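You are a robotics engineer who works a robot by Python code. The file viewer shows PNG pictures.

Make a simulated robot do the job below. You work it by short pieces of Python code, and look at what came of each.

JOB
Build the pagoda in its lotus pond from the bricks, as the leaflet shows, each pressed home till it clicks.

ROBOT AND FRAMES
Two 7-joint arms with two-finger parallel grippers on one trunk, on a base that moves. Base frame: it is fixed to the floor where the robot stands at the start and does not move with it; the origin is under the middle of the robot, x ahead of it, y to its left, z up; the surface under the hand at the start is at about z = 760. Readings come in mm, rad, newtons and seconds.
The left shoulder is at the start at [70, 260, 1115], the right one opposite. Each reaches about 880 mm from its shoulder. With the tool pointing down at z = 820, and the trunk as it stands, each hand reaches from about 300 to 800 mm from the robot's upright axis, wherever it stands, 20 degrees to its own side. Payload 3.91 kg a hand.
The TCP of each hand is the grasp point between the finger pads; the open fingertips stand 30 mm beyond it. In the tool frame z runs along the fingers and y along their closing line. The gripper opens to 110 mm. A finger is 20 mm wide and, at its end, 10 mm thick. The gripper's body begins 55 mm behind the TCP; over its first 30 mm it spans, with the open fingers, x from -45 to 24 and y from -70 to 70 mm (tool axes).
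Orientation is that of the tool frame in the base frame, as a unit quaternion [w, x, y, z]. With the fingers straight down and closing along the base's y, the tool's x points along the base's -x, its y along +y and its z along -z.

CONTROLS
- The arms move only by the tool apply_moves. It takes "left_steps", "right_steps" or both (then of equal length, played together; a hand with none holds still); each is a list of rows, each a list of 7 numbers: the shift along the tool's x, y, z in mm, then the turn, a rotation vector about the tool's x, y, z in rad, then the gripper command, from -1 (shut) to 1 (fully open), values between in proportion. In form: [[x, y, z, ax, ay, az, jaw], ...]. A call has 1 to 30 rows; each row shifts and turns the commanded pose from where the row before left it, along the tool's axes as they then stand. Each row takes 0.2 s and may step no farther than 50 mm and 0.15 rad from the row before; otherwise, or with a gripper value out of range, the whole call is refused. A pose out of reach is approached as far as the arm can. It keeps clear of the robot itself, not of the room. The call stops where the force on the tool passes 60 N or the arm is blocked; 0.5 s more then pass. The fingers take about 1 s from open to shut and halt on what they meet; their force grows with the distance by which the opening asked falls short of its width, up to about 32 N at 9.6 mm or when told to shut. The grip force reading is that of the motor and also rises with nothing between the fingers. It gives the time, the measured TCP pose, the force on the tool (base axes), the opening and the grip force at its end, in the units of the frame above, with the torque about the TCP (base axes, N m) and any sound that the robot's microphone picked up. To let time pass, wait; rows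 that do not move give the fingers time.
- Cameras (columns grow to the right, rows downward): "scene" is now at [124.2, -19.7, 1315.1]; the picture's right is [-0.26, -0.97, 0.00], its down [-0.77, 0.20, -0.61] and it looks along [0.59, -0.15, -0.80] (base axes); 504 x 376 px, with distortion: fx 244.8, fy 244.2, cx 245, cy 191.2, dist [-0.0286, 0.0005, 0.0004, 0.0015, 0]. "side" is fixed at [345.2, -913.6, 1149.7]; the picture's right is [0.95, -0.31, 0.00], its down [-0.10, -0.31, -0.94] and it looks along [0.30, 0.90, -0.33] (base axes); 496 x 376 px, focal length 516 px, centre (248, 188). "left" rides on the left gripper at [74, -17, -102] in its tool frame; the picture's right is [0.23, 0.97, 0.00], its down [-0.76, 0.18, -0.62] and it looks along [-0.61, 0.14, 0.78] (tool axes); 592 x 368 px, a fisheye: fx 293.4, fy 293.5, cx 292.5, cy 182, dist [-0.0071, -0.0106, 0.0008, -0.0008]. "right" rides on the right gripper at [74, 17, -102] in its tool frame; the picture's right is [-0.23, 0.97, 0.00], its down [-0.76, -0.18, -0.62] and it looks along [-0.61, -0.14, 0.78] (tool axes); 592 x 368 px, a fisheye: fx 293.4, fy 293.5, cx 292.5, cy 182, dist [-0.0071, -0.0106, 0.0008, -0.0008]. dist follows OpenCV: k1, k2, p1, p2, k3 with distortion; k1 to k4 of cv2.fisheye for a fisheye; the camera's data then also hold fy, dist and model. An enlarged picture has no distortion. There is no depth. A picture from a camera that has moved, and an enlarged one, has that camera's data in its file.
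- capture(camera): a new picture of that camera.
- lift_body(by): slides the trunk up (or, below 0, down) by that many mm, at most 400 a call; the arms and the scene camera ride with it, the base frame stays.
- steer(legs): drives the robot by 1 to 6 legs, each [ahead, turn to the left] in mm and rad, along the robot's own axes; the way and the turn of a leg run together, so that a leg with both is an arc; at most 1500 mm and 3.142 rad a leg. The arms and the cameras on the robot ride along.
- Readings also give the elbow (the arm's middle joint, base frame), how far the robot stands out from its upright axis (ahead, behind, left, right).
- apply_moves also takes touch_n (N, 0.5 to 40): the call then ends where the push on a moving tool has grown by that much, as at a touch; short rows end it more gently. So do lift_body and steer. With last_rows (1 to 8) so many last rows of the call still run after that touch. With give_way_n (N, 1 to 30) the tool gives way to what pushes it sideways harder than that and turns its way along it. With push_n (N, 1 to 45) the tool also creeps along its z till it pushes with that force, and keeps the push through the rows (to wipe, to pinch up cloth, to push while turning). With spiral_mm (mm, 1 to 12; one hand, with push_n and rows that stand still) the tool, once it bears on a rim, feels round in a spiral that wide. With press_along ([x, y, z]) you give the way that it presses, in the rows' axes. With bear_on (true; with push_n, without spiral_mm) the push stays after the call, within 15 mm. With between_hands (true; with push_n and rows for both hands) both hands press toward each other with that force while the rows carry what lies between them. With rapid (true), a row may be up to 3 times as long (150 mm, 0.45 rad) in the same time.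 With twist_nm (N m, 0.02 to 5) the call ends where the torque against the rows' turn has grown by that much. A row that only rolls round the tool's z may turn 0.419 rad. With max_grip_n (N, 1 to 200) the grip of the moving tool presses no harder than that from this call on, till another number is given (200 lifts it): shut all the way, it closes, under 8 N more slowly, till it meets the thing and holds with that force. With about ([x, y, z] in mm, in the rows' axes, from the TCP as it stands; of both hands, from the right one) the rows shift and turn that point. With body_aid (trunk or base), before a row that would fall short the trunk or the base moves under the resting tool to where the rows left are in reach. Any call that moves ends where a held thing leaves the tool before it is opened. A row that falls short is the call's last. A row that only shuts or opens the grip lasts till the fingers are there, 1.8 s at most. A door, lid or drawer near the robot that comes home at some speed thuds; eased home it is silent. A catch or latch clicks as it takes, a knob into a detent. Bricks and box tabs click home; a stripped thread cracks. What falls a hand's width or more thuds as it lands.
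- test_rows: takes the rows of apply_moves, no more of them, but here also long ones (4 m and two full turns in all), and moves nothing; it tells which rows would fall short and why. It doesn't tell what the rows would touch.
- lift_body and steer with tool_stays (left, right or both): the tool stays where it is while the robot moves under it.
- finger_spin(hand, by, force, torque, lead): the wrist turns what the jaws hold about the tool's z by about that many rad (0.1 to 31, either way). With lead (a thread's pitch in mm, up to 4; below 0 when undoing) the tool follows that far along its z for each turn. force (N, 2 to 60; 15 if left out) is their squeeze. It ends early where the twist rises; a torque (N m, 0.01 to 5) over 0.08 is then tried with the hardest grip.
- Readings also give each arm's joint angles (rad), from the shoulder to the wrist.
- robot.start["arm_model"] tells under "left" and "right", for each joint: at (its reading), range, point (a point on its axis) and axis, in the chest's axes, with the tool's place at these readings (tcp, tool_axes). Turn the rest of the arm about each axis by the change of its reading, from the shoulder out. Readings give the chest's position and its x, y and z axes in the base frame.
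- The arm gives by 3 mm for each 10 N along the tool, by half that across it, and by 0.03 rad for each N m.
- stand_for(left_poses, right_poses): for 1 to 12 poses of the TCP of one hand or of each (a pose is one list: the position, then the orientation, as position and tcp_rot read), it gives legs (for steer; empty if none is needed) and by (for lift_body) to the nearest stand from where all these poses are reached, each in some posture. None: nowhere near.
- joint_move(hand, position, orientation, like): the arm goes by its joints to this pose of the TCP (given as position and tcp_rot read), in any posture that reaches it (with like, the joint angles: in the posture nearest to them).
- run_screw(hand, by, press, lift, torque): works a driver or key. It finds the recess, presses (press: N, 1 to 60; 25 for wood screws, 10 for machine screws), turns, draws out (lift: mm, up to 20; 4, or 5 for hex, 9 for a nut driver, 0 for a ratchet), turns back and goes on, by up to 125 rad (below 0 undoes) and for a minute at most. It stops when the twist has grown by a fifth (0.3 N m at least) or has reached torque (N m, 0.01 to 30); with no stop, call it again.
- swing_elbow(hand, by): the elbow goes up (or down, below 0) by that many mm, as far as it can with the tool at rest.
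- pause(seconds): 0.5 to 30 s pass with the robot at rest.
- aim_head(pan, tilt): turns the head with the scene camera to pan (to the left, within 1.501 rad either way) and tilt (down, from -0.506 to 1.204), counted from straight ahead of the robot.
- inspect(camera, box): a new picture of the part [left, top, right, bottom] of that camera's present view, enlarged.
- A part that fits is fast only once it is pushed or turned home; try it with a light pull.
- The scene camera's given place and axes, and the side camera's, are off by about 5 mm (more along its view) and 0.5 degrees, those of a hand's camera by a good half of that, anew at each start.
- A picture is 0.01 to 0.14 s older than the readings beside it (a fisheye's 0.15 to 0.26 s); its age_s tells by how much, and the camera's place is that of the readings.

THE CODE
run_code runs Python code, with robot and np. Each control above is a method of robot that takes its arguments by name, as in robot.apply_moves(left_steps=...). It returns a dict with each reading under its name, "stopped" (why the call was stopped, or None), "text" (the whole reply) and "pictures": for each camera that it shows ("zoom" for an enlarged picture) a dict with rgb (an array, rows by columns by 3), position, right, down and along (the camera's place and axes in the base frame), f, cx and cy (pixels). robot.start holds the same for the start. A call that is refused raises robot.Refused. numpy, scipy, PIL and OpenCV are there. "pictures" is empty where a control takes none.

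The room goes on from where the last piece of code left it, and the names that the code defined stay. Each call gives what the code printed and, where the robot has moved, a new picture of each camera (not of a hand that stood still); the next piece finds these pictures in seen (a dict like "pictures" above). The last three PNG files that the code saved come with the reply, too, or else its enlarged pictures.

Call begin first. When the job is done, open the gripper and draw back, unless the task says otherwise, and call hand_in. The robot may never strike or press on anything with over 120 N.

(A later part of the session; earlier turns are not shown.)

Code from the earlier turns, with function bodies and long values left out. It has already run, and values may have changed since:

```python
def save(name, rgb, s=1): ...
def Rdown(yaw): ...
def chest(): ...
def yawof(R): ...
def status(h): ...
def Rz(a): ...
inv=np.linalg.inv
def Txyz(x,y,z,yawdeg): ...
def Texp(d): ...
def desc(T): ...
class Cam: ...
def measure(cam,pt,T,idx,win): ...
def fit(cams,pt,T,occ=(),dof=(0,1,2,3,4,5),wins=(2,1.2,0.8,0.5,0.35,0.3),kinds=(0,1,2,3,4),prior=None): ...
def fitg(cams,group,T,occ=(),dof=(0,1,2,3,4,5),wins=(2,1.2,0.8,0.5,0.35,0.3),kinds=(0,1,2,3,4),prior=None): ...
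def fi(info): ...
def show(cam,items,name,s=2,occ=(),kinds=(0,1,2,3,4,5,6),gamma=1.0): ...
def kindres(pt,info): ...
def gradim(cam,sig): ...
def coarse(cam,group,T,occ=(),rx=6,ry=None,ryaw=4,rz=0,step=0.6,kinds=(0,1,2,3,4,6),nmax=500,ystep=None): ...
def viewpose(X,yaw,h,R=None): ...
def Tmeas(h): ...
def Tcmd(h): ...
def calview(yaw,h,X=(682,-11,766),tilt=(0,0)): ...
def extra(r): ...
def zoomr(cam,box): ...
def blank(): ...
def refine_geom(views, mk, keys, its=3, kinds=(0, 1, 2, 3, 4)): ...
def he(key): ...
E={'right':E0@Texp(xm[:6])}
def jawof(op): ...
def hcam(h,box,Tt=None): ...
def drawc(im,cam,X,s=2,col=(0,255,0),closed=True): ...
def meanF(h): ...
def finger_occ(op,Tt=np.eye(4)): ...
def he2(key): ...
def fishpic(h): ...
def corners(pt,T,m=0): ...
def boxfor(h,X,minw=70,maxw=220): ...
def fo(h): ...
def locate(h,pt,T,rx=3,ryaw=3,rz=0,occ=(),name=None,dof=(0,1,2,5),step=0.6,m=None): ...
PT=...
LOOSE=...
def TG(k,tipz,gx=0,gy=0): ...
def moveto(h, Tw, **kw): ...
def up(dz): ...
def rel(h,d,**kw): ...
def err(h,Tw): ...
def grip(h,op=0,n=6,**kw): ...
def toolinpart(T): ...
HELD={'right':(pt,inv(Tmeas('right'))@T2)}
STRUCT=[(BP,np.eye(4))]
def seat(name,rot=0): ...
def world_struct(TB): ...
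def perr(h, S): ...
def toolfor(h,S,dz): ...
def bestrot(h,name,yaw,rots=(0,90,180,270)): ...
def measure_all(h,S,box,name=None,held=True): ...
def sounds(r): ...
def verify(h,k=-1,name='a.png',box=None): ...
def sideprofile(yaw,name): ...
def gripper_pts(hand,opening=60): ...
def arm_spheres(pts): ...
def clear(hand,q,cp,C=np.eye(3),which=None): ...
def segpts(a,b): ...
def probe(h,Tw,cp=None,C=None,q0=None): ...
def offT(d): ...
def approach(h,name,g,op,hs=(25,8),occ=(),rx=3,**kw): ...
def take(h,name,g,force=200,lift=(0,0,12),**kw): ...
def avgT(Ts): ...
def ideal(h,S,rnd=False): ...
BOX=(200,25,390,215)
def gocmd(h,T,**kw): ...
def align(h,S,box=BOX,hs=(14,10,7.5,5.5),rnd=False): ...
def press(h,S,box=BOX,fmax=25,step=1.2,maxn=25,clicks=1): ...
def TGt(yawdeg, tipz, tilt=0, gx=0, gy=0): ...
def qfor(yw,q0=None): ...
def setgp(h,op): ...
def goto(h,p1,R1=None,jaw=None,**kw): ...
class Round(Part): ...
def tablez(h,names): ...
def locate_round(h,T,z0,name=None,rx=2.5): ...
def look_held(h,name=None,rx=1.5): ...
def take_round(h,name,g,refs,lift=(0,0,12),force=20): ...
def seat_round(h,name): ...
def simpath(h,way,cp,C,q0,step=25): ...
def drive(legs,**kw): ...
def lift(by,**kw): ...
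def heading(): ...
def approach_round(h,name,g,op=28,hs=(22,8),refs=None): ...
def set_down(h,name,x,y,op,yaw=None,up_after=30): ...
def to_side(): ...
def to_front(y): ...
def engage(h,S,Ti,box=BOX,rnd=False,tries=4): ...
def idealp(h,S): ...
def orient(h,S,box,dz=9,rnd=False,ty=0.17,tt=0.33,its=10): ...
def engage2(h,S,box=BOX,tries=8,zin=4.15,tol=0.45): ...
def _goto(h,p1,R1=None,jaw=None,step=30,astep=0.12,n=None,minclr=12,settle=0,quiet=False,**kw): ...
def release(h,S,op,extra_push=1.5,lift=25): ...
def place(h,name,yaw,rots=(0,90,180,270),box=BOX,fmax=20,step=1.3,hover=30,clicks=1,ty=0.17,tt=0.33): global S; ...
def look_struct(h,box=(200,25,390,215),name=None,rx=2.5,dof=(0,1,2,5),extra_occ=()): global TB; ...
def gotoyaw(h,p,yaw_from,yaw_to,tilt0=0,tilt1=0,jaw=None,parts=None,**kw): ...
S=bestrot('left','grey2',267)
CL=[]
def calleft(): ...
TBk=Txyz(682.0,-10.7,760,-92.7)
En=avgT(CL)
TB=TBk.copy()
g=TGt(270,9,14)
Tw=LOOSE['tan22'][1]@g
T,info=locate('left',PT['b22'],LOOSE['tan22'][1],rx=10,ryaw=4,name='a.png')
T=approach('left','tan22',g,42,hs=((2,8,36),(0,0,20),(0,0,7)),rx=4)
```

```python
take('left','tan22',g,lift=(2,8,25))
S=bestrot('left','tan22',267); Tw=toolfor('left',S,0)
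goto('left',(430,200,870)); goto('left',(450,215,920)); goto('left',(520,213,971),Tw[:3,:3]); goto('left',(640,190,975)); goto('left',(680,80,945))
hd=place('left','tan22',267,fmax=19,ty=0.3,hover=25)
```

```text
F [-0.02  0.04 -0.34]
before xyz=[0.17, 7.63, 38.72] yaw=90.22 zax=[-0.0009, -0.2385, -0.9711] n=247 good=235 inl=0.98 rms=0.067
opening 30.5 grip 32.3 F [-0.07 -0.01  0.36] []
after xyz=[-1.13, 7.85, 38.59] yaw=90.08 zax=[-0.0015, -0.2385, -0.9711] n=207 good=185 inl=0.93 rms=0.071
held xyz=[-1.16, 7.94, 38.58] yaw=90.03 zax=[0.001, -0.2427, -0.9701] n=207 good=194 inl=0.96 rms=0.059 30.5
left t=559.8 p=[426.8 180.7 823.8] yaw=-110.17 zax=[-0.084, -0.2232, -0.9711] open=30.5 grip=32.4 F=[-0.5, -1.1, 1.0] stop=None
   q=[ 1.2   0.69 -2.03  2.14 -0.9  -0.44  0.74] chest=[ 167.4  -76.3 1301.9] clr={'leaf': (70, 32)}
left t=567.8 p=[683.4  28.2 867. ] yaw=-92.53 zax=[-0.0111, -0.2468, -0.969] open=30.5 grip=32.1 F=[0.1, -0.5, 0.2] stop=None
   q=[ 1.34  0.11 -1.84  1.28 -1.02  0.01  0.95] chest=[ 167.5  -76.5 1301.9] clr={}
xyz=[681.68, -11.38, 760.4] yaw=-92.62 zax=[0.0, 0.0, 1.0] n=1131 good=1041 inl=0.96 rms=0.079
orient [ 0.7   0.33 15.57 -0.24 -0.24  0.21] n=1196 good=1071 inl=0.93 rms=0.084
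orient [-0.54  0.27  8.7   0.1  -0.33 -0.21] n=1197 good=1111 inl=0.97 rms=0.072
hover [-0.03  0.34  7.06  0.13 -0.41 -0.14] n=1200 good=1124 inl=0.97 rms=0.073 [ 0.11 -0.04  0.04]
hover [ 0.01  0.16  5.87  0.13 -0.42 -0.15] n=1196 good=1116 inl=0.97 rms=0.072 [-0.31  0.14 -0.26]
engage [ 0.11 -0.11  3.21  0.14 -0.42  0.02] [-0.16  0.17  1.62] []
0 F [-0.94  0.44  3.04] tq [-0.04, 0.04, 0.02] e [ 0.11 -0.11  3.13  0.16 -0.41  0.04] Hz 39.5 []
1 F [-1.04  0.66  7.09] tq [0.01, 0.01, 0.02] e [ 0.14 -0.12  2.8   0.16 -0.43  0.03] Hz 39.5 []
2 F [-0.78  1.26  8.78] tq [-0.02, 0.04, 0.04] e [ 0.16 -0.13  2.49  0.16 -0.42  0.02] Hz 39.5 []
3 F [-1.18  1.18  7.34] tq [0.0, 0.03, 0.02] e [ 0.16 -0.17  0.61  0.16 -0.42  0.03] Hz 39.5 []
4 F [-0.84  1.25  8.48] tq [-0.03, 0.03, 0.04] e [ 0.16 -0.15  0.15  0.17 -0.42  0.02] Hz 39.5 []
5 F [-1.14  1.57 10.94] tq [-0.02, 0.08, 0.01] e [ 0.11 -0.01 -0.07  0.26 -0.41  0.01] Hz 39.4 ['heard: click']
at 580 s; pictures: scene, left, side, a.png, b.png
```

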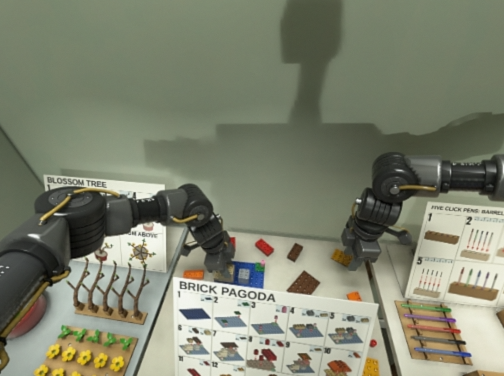

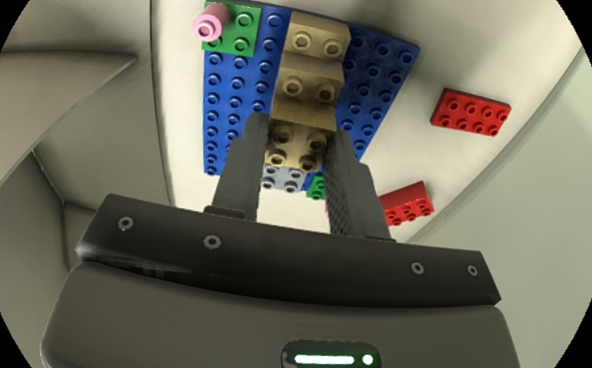

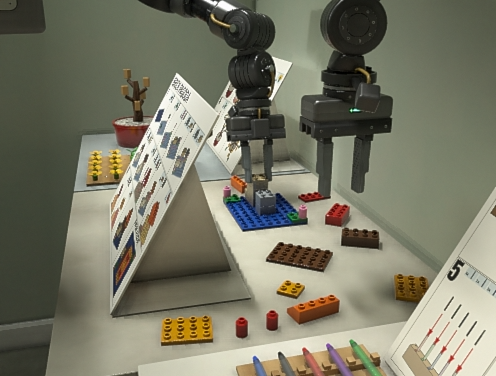

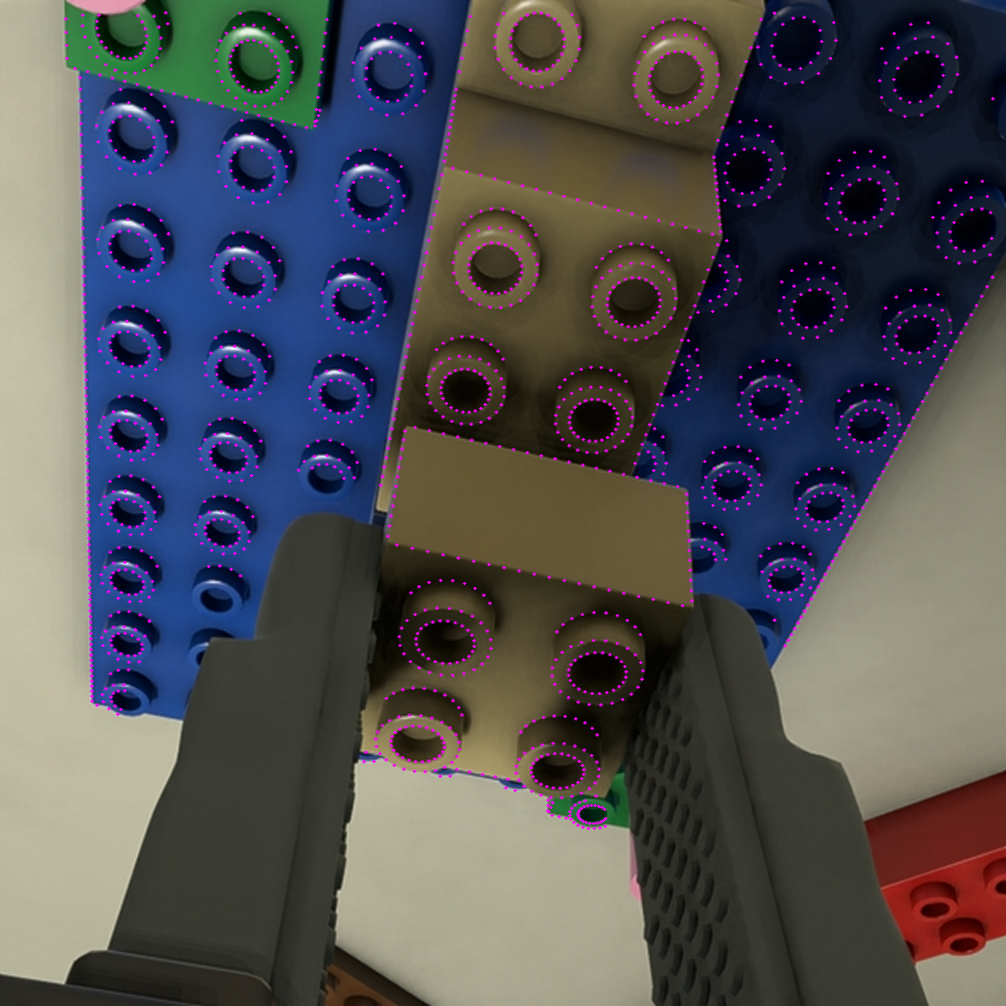

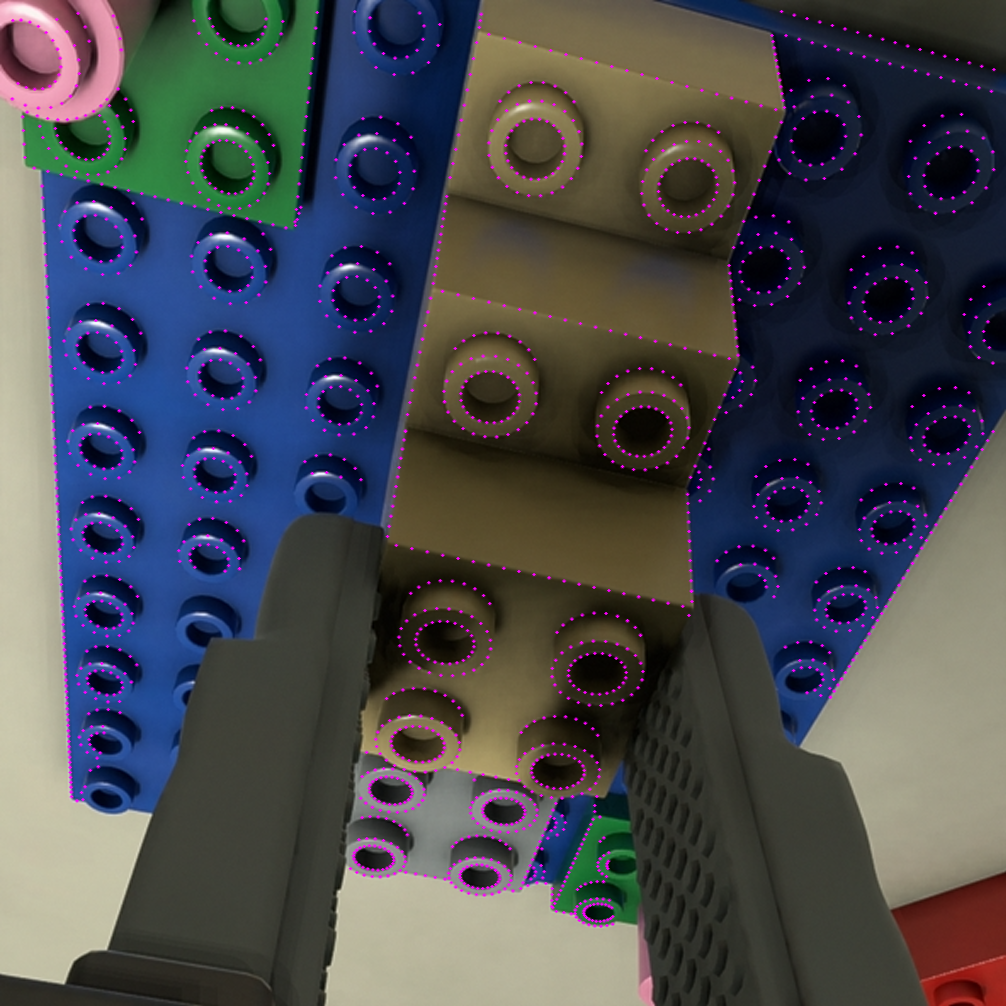

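```python
release('left',S,39,lift=30); verify('left',name='b.png'); del LOOSE['tan22']
goto('left',(680,80,945)); goto('left',(640,190,985)); goto('left',(590,250,1100),Rdown(np.radians(230))); goto('left',(500,300,1170),Rdown(np.radians(180))); status('left')
cp=chest()[0]
for hd_ in (10,25):
  C=Rz(np.radians(hd_))
  for n,ops in [('brown24',(42,74)),('red24',(42,74)),('redpl',(42,74)),('yelB',(58,74))]:
    for k,tl in [(0,15),(0,20),(1,18),(1,24),(2,-25),(3,15)]:
        Tw=LOOSE[n][1]@TGt(90*k,9,tl); yw=yawof(Tw[:3,:3])%360; setgp('right',ops[k%2]); o=[]
        for y2 in ({yw,yw-360 if yw>300 else yw,yw+360 if yw<20 else yw}):
            ok,q,c=probe('right',Tw,cp,C,qfor(y2)); m=min([min(v) for v in c.values()]+[60])
            if ok and m>10: print(hd_,n,k,round(y2),tl,m,q)
```

```text
extra [-1.72  1.85 13.88] []
unload [-0.54  0.82  4.69] []
unload [-0.6   0.37  3.07] []
unload [-0.33  0.22  0.28] []
opening 39.3 grip 0.1 F [ 0.06 -0.09 -0.29] []
verify: struct xyz=[682.67, -12.32, 760.25] yaw=-92.62 zax=[0.0, 0.0, 1.0] n=1478 good=1363 inl=0.95 rms=0.076 | part off [-0.01  0.24  0.35] [ 0.    0.   -0.34] n=228 good=219 inl=0.99 rms=0.053
left t=593.8 p=[ 502.7  299.8 1169.4] yaw=180.00 zax=[0.002, 0.002, -1.0] open=39.3 grip=0.1 F=[0.5, 0.6, -0.2] stop=None
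   q=[ 2.33  0.83 -2.07  2.34 -1.3   0.42 -0.3 ] chest=[ 167.8  -76.  1294.7] clr={}
10 brown24 0 330 15 37 [ 1.35  0.26 -2.12  1.22 -0.97 -0.26 -2.99]
10 brown24 0 -30 15 37 [ 1.1   0.34 -1.53  1.14 -1.23 -0.6   2.98]
10 brown24 0 330 20 42 [ 1.3   0.27 -2.02  1.24 -1.05 -0.43 -2.99]
10 brown24 0 -30 20 42 [ 1.02  0.34 -1.38  1.17 -1.27 -0.81  2.95]
10 brown24 1 60 18 14 [ 1.23  0.55 -1.86  1.29 -0.73 -0.11  1.4 ]
10 brown24 1 60 24 15 [ 1.19  0.61 -1.84  1.34 -0.61 -0.12  1.35]
10 brown24 2 150 -25 28 [ 1.29  0.25 -2.04  1.27 -1.07 -0.54  0.21]
10 red24 0 317 15 23 [ 1.27 -0.1  -2.07  0.68 -1.11 -0.11 -2.89]
10 red24 0 -43 15 23 [ 1.02 -0.02 -1.1   0.6  -1.19 -0.92  2.8 ]
10 red24 0 317 20 29 [ 1.26 -0.13 -2.09  0.69 -1.13 -0.19 -2.85]
10 red24 0 -43 20 20 [ 0.95 -0.02 -0.99  0.68 -1.14 -1.14  2.73]
10 red24 1 47 18 16 [ 1.24  0.28 -1.88  1.13 -0.76 -0.19  1.75]
10 red24 1 47 24 16 [ 1.2   0.35 -1.86  1.23 -0.64 -0.27  1.71]
10 red24 2 137 -25 28 [ 1.24 -0.17 -2.12  0.67 -1.15 -0.26  0.33]
10 redpl 0 7 15 32 [ 1.19 -0.39 -2.45  0.27 -0.82  0.31  2.68]
10 redpl 0 7 20 40 [ 1.21 -0.25 -2.02  0.52 -0.88 -0.17  2.5 ]
10 redpl 2 187 -25 11 [ 1.21 -0.19 -2.    0.7  -0.84 -0.34 -0.59]
10 yelB 0 59 15 12 [ 1.24  0.82 -1.9   1.3  -0.71  0.01  1.22]
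10 yelB 0 59 20 15 [ 1.2   0.87 -1.89  1.33 -0.61  0.04  1.18]
10 yelB 2 239 -25 12 [ 1.17  0.91 -1.87  1.35 -0.51  0.07 -1.99]
10 yelB 3 329 15 31 [ 1.52  0.5  -2.54  1.44 -0.62 -0.19 -2.99]
10 yelB 3 -31 15 31 [ 1.26  0.68 -1.91  1.38 -0.96 -0.4   2.99]
25 brown24 0 330 15 37 [ 1.29  0.67 -2.    1.53 -1.02 -0.45 -2.88]
25 brown24 0 330 20 42 [ 1.29  0.63 -2.03  1.55 -1.05 -0.55 -2.81]
25 brown24 1 60 18 14 [ 1.18  0.94 -1.89  1.57 -0.61 -0.21  1.49]
25 brown24 1 60 24 15 [ 1.13  0.99 -1.88  1.61 -0.46 -0.22  1.42]
25 brown24 2 150 -25 28 [ 1.28  0.6  -2.05  1.57 -1.1  -0.64  0.42]
25 red24 0 317 15 23 [ 1.3   0.34 -2.    1.2  -1.13 -0.29 -2.61]
25 red24 0 317 20 29 [ 1.3   0.3  -2.03  1.2  -1.17 -0.35 -2.55]
25 red24 1 47 18 16 [ 1.21  0.67 -1.88  1.47 -0.71 -0.34  1.88]
25 red24 1 47 24 16 [ 1.17  0.73 -1.87  1.54 -0.57 -0.41  1.81]
25 red24 2 137 -25 28 [ 1.29  0.25 -2.06  1.18 -1.22 -0.41  0.65]
25 redpl 0 7 15 32 [ 1.27  0.19 -1.94  1.02 -0.96 -0.28  2.75]
25 redpl 0 7 20 40 [ 1.26  0.21 -1.95  1.11 -0.93 -0.41  2.79]
25 redpl 2 187 -25 11 [ 1.25  0.23 -1.96  1.18 -0.9  -0.54 -0.32]
25 yelB 0 59 15 12 [ 1.18  1.21 -1.97  1.54 -0.54 -0.04  1.28]
25 yelB 0 59 20 15 [ 1.14  1.24 -1.98  1.55 -0.42 -0.01  1.25]
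25 yelB 2 239 -25 12 [ 1.1   1.27 -1.99  1.55 -0.29  0.03 -1.92]
25 yelB 3 -31 15 31 [ 0.98  1.09 -1.6   1.62 -0.98 -0.54  2.99]
at 594 s; pictures: scene, left, side, b.png
```

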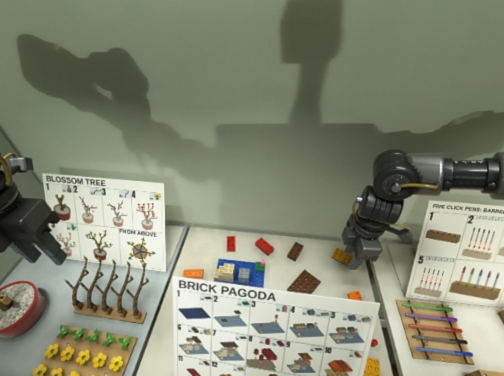

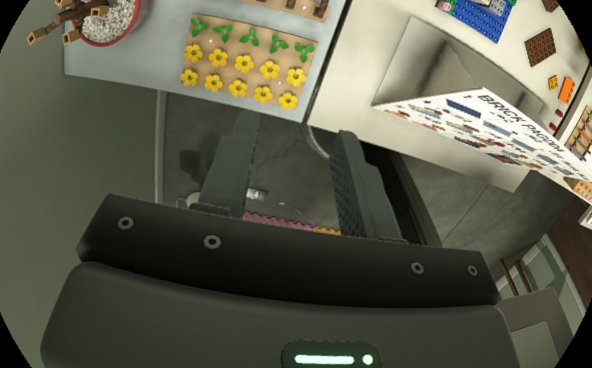

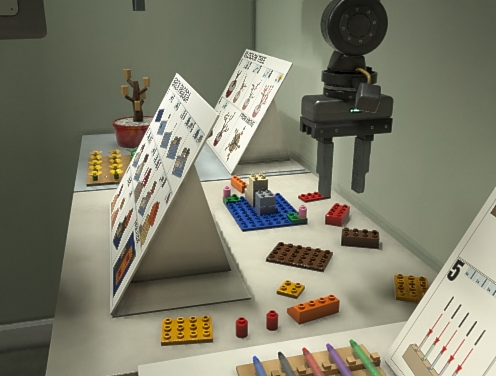

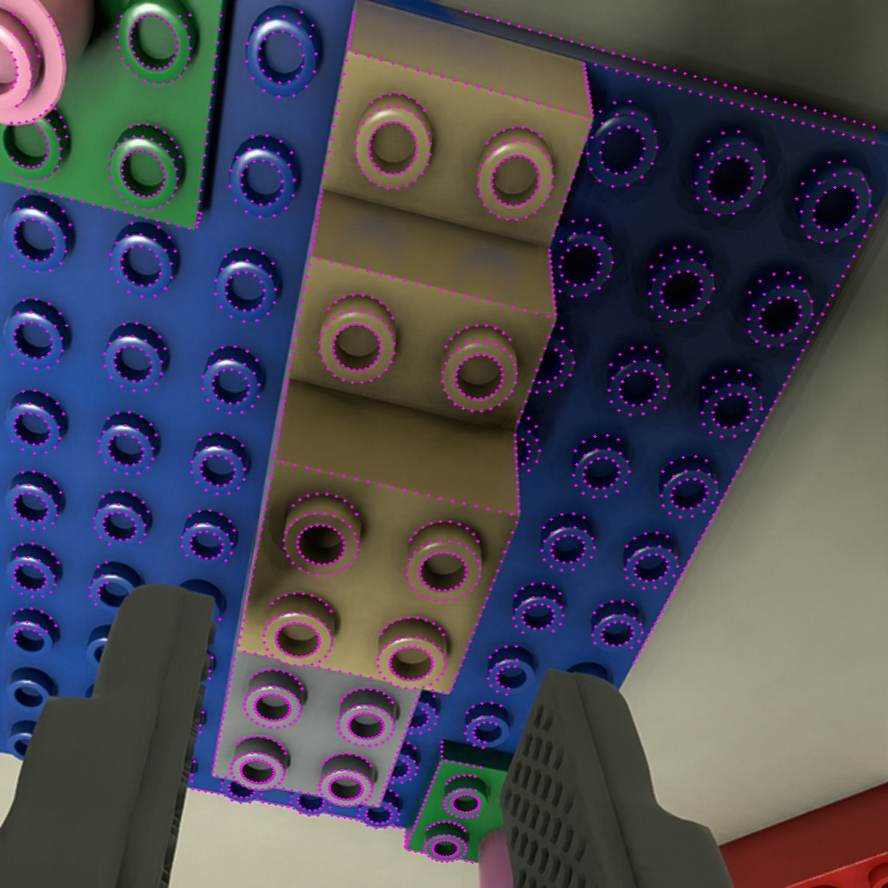

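```python
drive([[0,np.radians(25)-heading()]],tool_stays='right'); status('right'); status('left')
g=TGt(90,9,18); Tw=LOOSE['brown24'][1]@g
goto('right',(745,-235,880),Tw[:3,:3],jaw=jawof(72),settle=2); status('right')
T,info=locate('right',PT['b42'],LOOSE['brown24'][1],rx=7,ryaw=3); print(desc(T),fi(info)); LOOSE['brown24']=('b42',T)
T=approach('right','brown24',g,72,hs=((-8,-8,36),(0,0,20),(0,0,7))); status('right')
```

```text
drive None [166.9, -72.4, 0.428] []
right t=597.2 p=[ 680.5 -320.   938.7] yaw=89.35 zax=[-0.007, 0.0043, -1.0] open=39.5 grip=0.0 F=[-0.6, -0.9, 0.1] stop=None
   q=[ 1.62  1.23 -1.99  2.15 -1.24 -0.18  1.33] chest=[ 167.   -75.  1287.9] clr={}
left t=597.2 p=[ 395.9  371.7 1169.5] yaw=-164.83 zax=[-0.0025, 0.0037, -1.0] open=39.3 grip=0.2 F=[0.6, 0.7, 0.1] stop=None
   q=[ 2.37  0.83 -2.08  2.33 -1.29  0.44 -0.31] chest=[ 167.   -75.  1287.9] clr={}
right t=599.0 p=[ 746.2 -235.1  882.1] yaw=59.79 zax=[0.1578, 0.2684, -0.9503] open=72.5 grip=0.1 F=[0.4, 0.1, 0.3] stop=None
   q=[ 1.35  1.13 -1.9   1.92 -0.77 -0.29  1.61] chest=[ 167.1  -74.6 1295.7] clr={'wall': (71, 57)}
xyz=[793.47, -196.28, 760.61] yaw=-29.76 zax=[0.0, 0.0, 1.0] n=440 good=434 inl=1.00 rms=0.070
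brown24 xyz=[793.38, -197.71, 759.0] yaw=-29.84 zax=[0.0, 0.0, 1.0] n=438 good=420 inl=0.99 rms=0.068 err [ 0.12 -0.14  0.71  0.01  0.1  -0.12]
brown24 xyz=[791.69, -197.24, 759.62] yaw=-29.86 zax=[0.0, 0.0, 1.0] n=437 good=402 inl=0.97 rms=0.072 err [ 0.63  0.24  0.34  0.01  0.1  -0.14]
brown24 xyz=[792.38, -196.81, 759.94] yaw=-29.76 zax=[0.0, 0.0, 1.0] n=438 good=397 inl=0.98 rms=0.071 err [-0.17 -0.14 -0.15  0.01  0.1  -0.05]
right t=602.7 p=[ 787.9 -204.8  804.9] yaw=60.31 zax=[0.1549, 0.2682, -0.9508] open=72.5 grip=0.1 F=[-1.6, -0.1, 1.1] stop=None
   q=[ 1.23  0.93 -1.94  1.59 -0.61 -0.21  1.51] chest=[ 166.4  -75.6 1295. ] clr={'wall': (36, 15)}
at 603 s; pictures: scene, right, left, side, a.png
```

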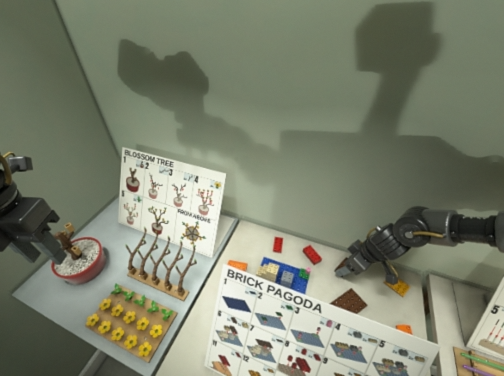

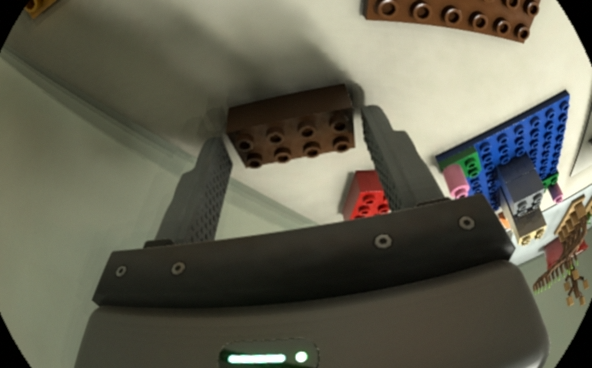

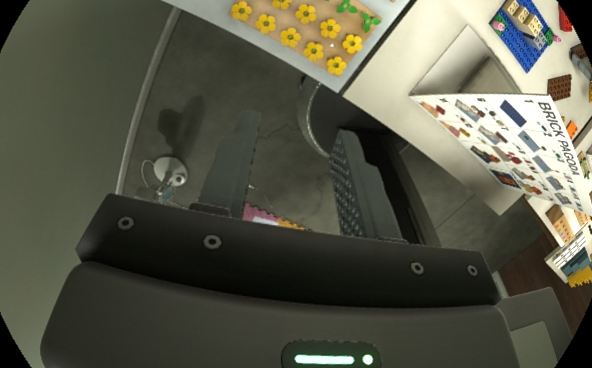

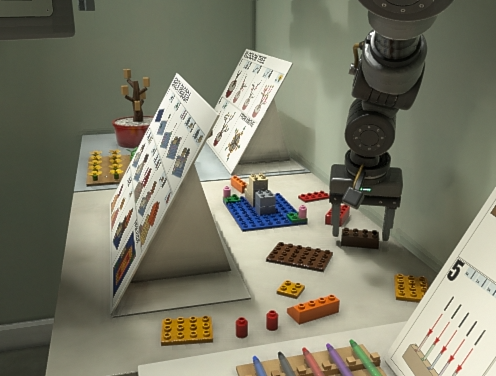

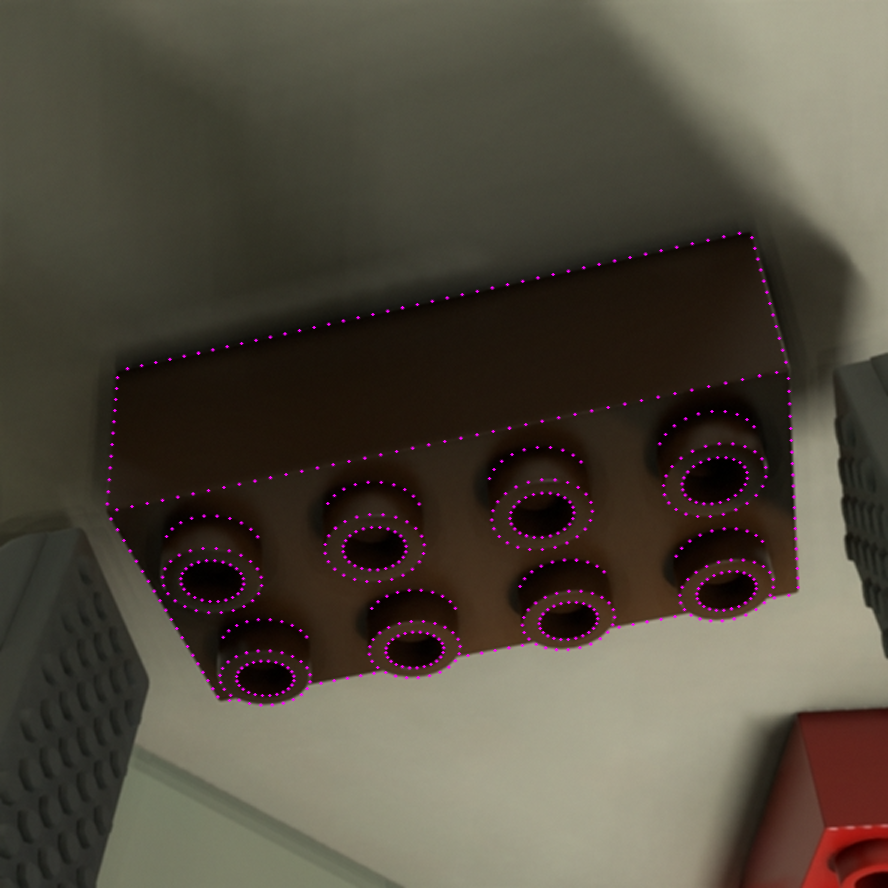

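```python
take('right','brown24',g,lift=(-5,-2,28))
rel('right',(-45,0,70))
Tw=toolfor('right',bestrot('right','brown24',87,(90,270)),60); goto('right',(690,-130,915),Tw[:3,:3]); status('right')
hd=place('right','brown24',87,rots=(90,270),fmax=19,ty=0.25)
```

```text
F [-0.38  0.04 -0.03]
before xyz=[0.01, -9.82, 37.97] yaw=-90.05 zax=[-0.0039, 0.3041, -0.9526] n=436 good=390 inl=0.98 rms=0.073
opening 62.5 grip 32.1 F [-0.1  -0.02  0.38] []
after xyz=[-0.17, -9.81, 37.88] yaw=-90.23 zax=[-0.003, 0.3041, -0.9526] n=398 good=347 inl=0.97 rms=0.075
held xyz=[-0.07, -9.58, 37.66] yaw=-90.12 zax=[-0.0063, 0.3074, -0.9515] n=399 good=362 inl=0.97 rms=0.070 62.5
right t=608.1 p=[ 782.6 -206.6  826.1] yaw=60.26 zax=[0.1472, 0.2661, -0.9526] open=62.5 grip=32.1 F=[0.5, 0.1, -0.1] stop=None
   q=[ 1.28  0.96 -1.95  1.66 -0.65 -0.21  1.55] chest=[ 167.   -74.7 1293.3] clr={'wall': (39, 21)}
right t=610.4 p=[ 688.7 -131.1  916.5] yaw=87.25 zax=[0.0101, 0.3098, -0.9508] open=62.5 grip=32.3 F=[0.1, -0.9, -1.0] stop=None
   q=[ 1.46  0.91 -1.91  2.04 -0.89 -0.24  1.49] chest=[ 167.5  -75.  1293.9] clr={}
right t=612.9 p=[684.3 -37.1 872.5] yaw=87.19 zax=[0.0029, 0.3006, -0.9537] open=62.5 grip=32.4 F=[0.3, -0.1, -0.5] stop=None
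   q=[ 1.36  0.63 -1.89  1.83 -0.86 -0.28  1.57] chest=[ 167.5  -75.7 1295.9] clr={'wall': (71, 100)}
xyz=[681.74, -9.67, 759.54] yaw=-92.57 zax=[0.0, 0.0, 1.0] n=943 good=770 inl=0.89 rms=0.086
orient [-0.26 -0.53 14.32  0.39 -0.07  0.44] n=940 good=788 inl=0.89 rms=0.092
orient [ 0.23 -0.47  9.69 -0.34  0.32 -0.01] n=940 good=787 inl=0.93 rms=0.084
orient [ 0.34 -0.64  9.53  0.04 -0.19 -0.3 ] n=941 good=788 inl=0.90 rms=0.089
orient [ 0.04  0.51  9.14  0.07 -0.09  0.03] n=933 good=789 inl=0.92 rms=0.090
hover [ 0.37 -0.57  7.99  0.05 -0.06  0.07] n=940 good=820 inl=0.95 rms=0.090 [-0.11  0.02 -0.4 ]
hover [-0.21 -0.77  5.22  0.06 -0.07  0.04] n=920 good=790 inl=0.93 rms=0.088 [-0.19  0.14 -0.11]
engage [ 0.03  0.35  3.42  0.08 -0.08  0.14] [-0.15 -0.4   2.68] []
0 F [-0.27 -1.1   4.97] tq [-0.03, -0.02, -0.03] e [ 0.06  0.31  3.17  0.25 -0.06  0.16] Hz 38.8 []
1 F [-0.43 -1.15  7.4 ] tq [-0.02, 0.02, 0.05] e [ 0.03  0.32  2.96  0.32 -0.15  0.12] Hz 38.8 []
2 F [-0.35 -1.94  9.25] tq [0.0, 0.0, 0.0] e [ 0.06  0.35  2.74  0.34 -0.15  0.12] Hz 38.8 []
3 F [-0.53  0.36  9.12] tq [0.07, 0.03, 0.01] e [ 0.1   0.38  1.54  0.45 -0.07  0.15] Hz 38.8 []
4 F [ 0.17 -1.04  8.74] tq [0.04, 0.01, -0.04] e [-0.    0.37  0.09  0.51 -0.23  0.07] Hz 38.8 ['heard: click']
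at 627 s; pictures: scene, right, side, a.png, b.png
```

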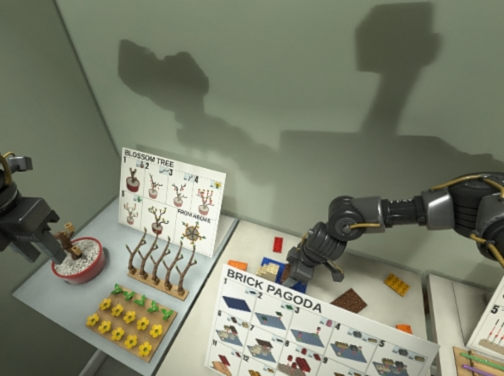

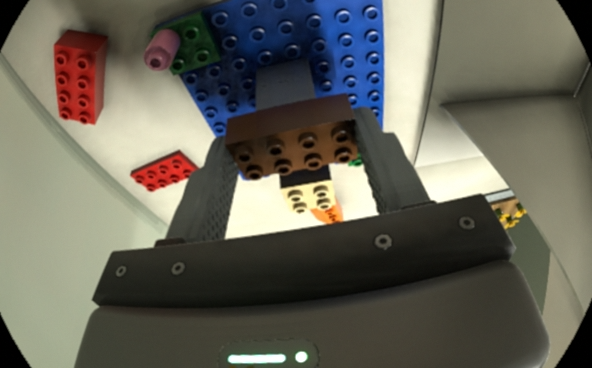

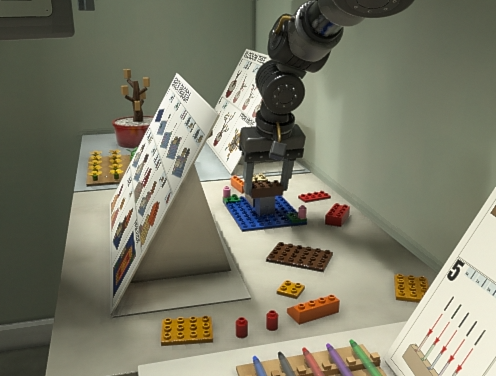

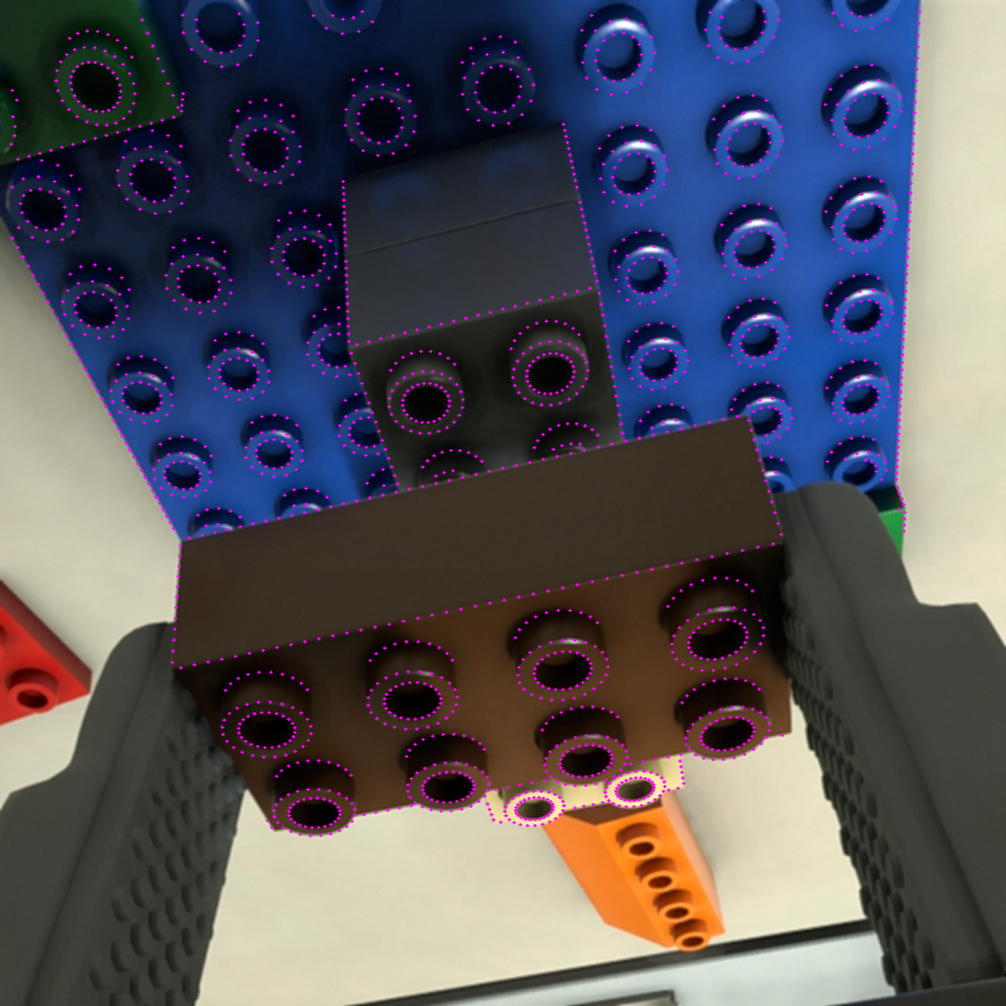

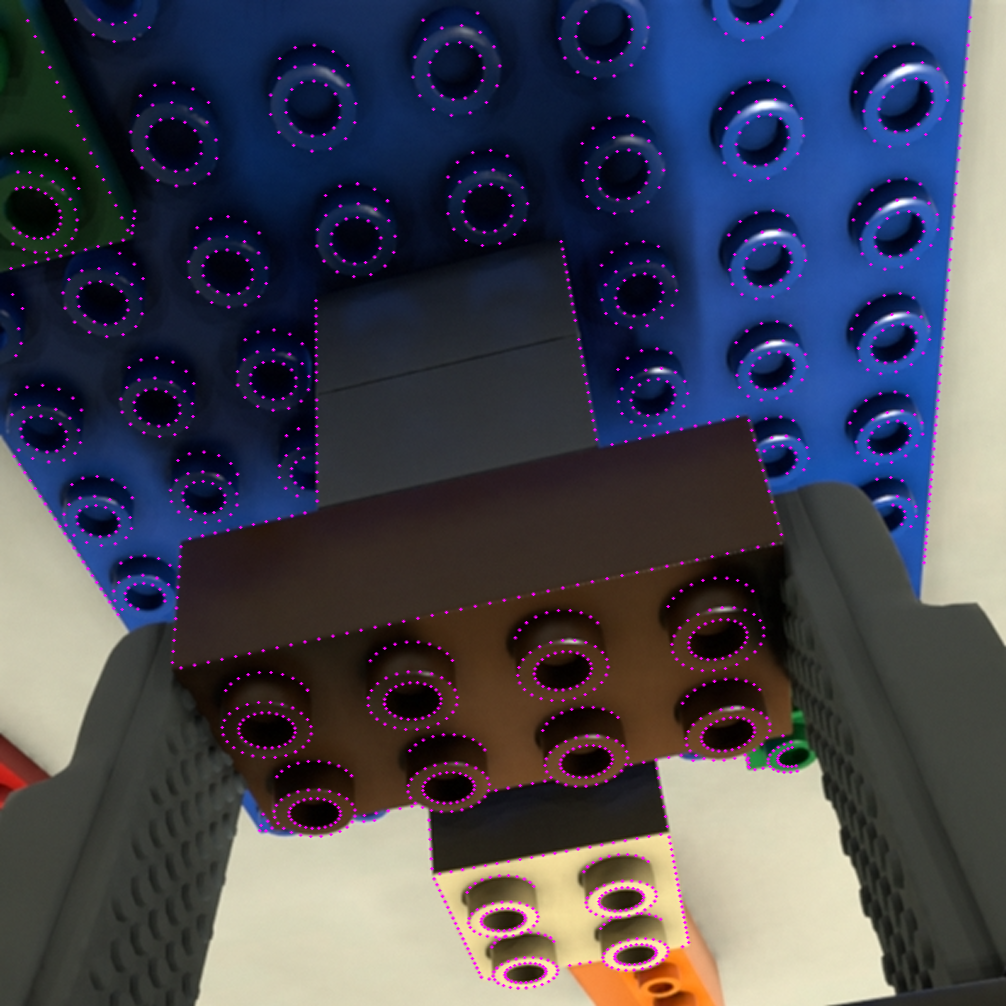

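```python
release('right',S,72,extra_push=2.5,lift=30); verify('right',name='b.png'); del LOOSE['brown24']
goto('right',(690,-130,915)); goto('right',(690,-235,860),139.75,jaw=jawof(60),settle=2)
zs=zoomr('side',[215,160,325,243]); save('c.png',zs['rgb'],2)
T,info=locate('right',PT['p64'],LOOSE['brown46'][1],rx=5,ryaw=2); print(desc(T),fi(info)); LOOSE['brown46']=('p64',T)
g=TG(2,6.5)
T=approach('right','brown46',g,60.5,hs=(22,8,3)); status('right')
```

```text
extra [ 0.23 -2.17 14.41] []
unload [ 0.14 -0.75  4.52] []
unload [ 0.24 -0.54  2.84] []
opening 72.7 grip 0.0 F [-0.2  -0.16  0.59] []
verify: struct xyz=[681.09, -9.42, 759.83] yaw=-92.65 zax=[0.0, 0.0, 1.0] n=1443 good=1112 inl=0.80 rms=0.093 | part off [-0.1   0.09 -0.05] [0.   0.   0.22] n=415 good=363 inl=0.93 rms=0.093
xyz=[670.72, -214.2, 760.1] yaw=-40.24 zax=[0.0, 0.0, 1.0] n=1019 good=841 inl=0.89 rms=0.085
brown46 xyz=[671.16, -214.84, 759.9] yaw=-40.20 zax=[0.0, 0.0, 1.0] n=973 good=780 inl=0.85 rms=0.078 err [ 0.16 -0.14  0.4   0.    0.   -0.21]
brown46 xyz=[670.37, -215.91, 760.14] yaw=-40.24 zax=[0.0, 0.0, 1.0] n=959 good=750 inl=0.88 rms=0.078 err [-0.23 -0.31  1.04  0.11 -0.04  0.26]
brown46 xyz=[670.46, -215.45, 760.36] yaw=-40.22 zax=[0.0, 0.0, 1.0] n=964 good=776 inl=0.88 rms=0.080 err [ 0.26  0.35 -0.44  0.11 -0.04 -0.23]
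right t=640.4 p=[ 670.2 -215.8  800.6] yaw=140.01 zax=[-0.0007, -0.0019, -1.0] open=60.4 grip=0.0 F=[-0.3, -0.5, -0.3] stop=None
   q=[ 1.33  0.8  -2.13  1.85 -0.89 -0.36  0.54] chest=[ 166.2  -75.3 1295.2] clr={}
at 640 s; pictures: scene, right, side, b.png, c.png, a.png
```

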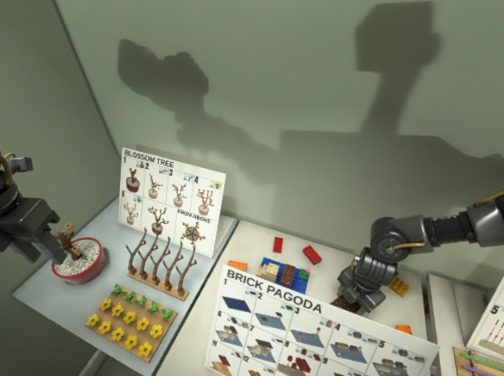

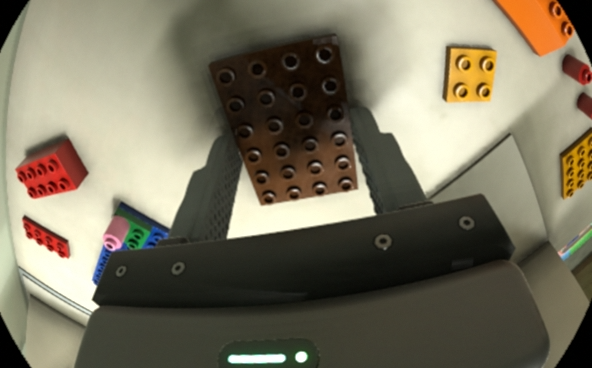

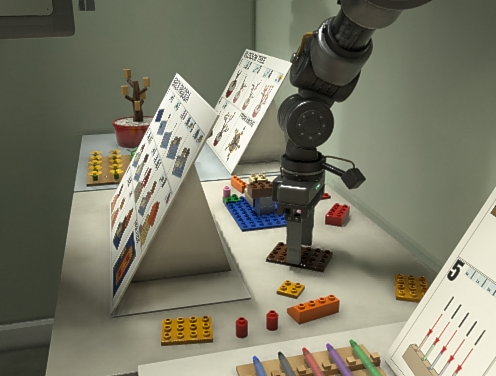

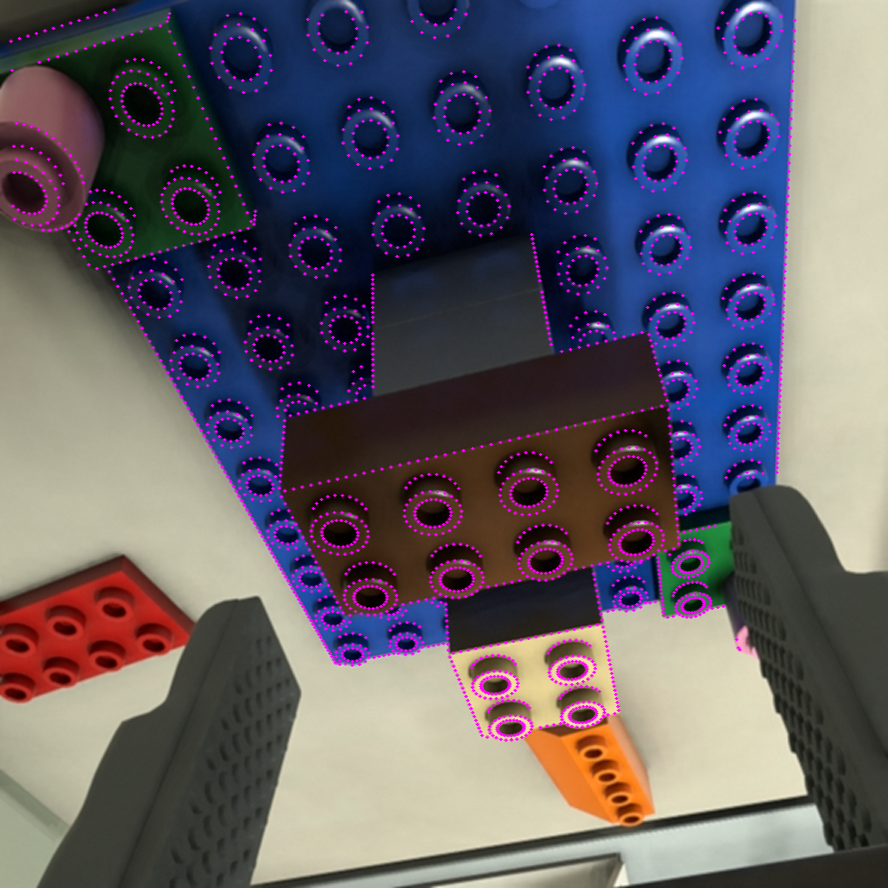

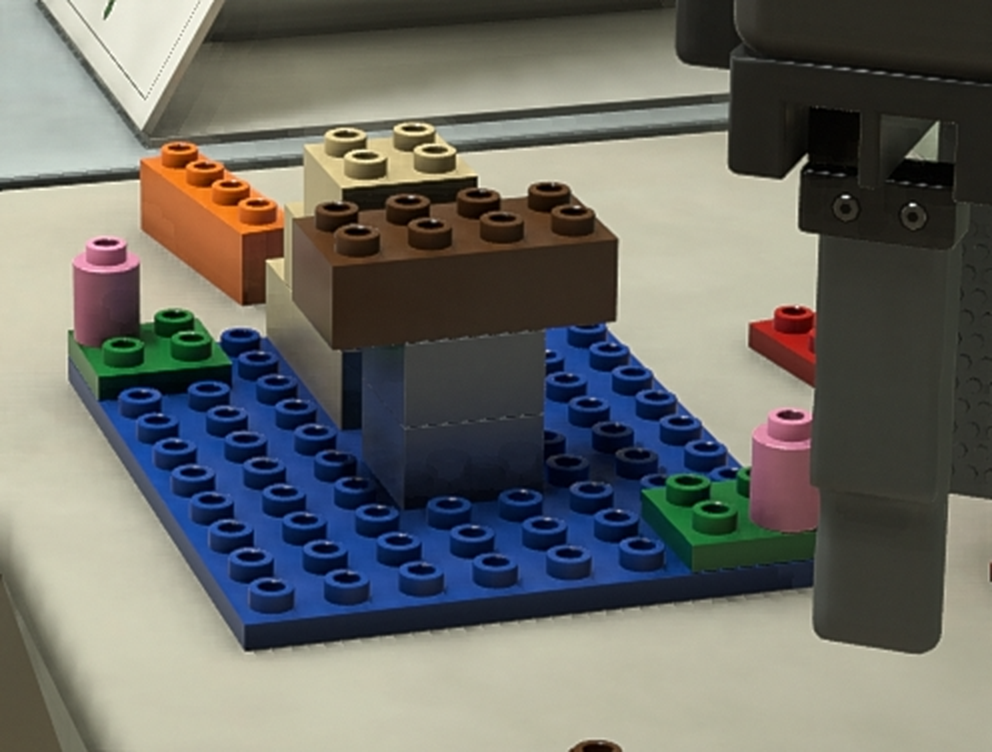

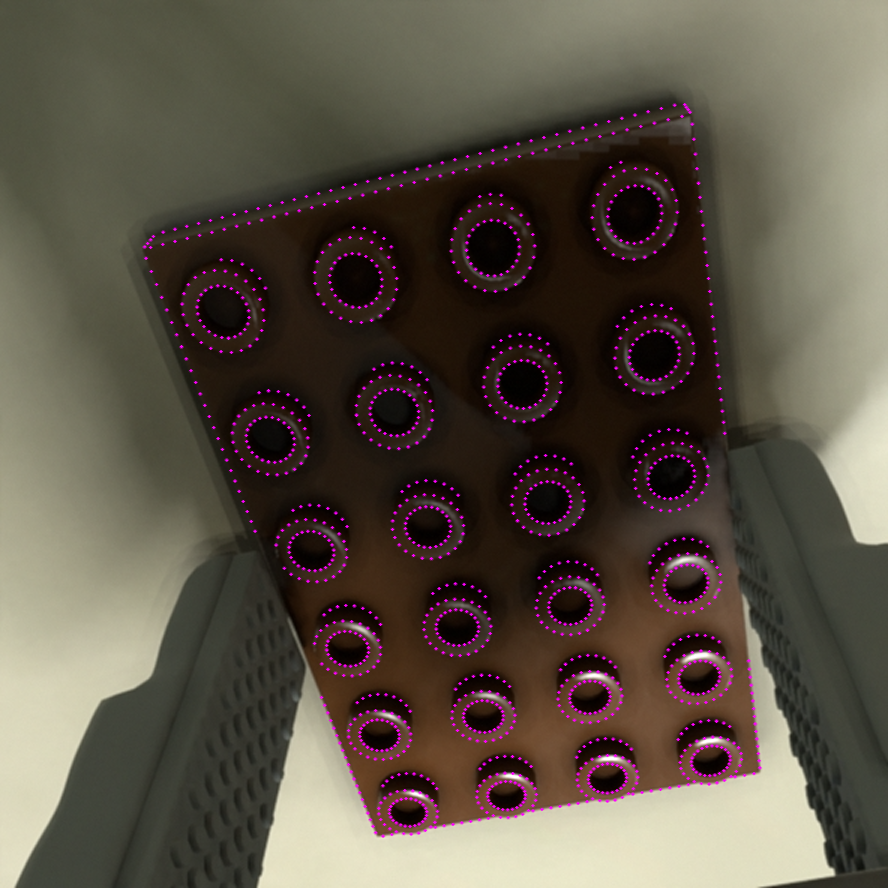

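```python
take('right','brown46',g,force=22,lift=(0,0,12))
rel('right',(0,0,105),step=15)
S=bestrot('right','brown46',87,(0,180)); Tw=toolfor('right',S,55); goto('right',(685,-120,918),Tw[:3,:3],step=15,astep=0.08); status('right')
moveto('right',toolfor('right',S,50),step=15); moveto('right',toolfor('right',S,30),settle=3,step=10)
look_held('right'); print(desc(inv(HELD['right'][1])))
BOX2=(185,0,405,220)
T,info=look_struct('right',BOX2,rx=4,name='a.png'); print(desc(T),fi(info))
moveto('right',toolfor('right',S,15),settle=3,step=8)
ok=orient('right',S,BOX2,ty=0.13,tt=0.25,its=14) and engage2('right',S,BOX2); print(ok)
e,info=measure_all('right',S,BOX2,'b.png')
```

```text
F [ 0.2  -0.19  0.02]
before xyz=[0.03, -0.39, 37.18] yaw=0.26 zax=[0.0007, -0.0019, -1.0] n=963 good=773 inl=0.88 rms=0.076
opening 56.7 grip 19.3 F [-0.1   0.03  0.03] []
after xyz=[0.1, -0.11, 37.09] yaw=-0.19 zax=[0.0014, -0.0038, -1.0] n=943 good=725 inl=0.85 rms=0.075
held xyz=[-0.03, -0.25, 36.91] yaw=-0.26 zax=[0.0012, 0.0011, -1.0] n=943 good=775 inl=0.92 rms=0.073 56.7
right t=645.0 p=[ 671.1 -214.3  808.8] yaw=139.40 zax=[-0.0014, -0.0038, -1.0] open=56.7 grip=18.7 F=[0.6, 1.2, 0.2] stop=None
   q=[ 1.34  0.81 -2.12  1.87 -0.92 -0.35  0.56] chest=[ 166.2  -75.4 1295.2] clr={}
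right t=649.7 p=[ 685.5 -121.6  918.7] yaw=87.24 zax=[0.0099, -0.0017, -1.0] open=56.7 grip=18.9 F=[0.4, 0.3, -0.3] stop=None
   q=[ 1.56  0.64 -1.98  1.97 -1.19 -0.17  1.78] chest=[ 167.5  -75.5 1291. ] clr={'wall': (64, 100)}
xyz=[-0.0, -0.15, 36.89] yaw=-0.19 zax=[0.0002, -0.0015, -1.0]
xyz=[681.87, -9.18, 759.8] yaw=-92.73 zax=[0.0, 0.0, 1.0] n=612 good=493 inl=0.81 rms=0.099
orient [-0.84  0.2  15.07 -0.19  0.14 -0.36] n=655 good=564 inl=0.87 rms=0.087
orient [ 0.29  0.06  9.32 -0.11  0.21  0.14] n=665 good=562 inl=0.86 rms=0.089
orient [-0.18  0.55  8.62 -0.01 -0.35  0.16] n=665 good=570 inl=0.87 rms=0.087
orient [-0.32  0.07  9.06  0.14 -0.02 -0.11] n=663 good=550 inl=0.84 rms=0.088
hover [ 0.43  0.61  7.34  0.14 -0.02 -0.11] n=671 good=563 inl=0.85 rms=0.085 [ 0.02 -0.36 -0.04]
hover [ 0.    0.09  5.56  0.14 -0.04 -0.11] n=671 good=581 inl=0.88 rms=0.086 [0.17 0.04 0.22]
engage [ 0.   -0.05  3.88  0.14 -0.04 -0.06] [-0.22 -0.65  2.7 ] []
True
at 661 s; pictures: scene, right, side, a.png, b.png
```

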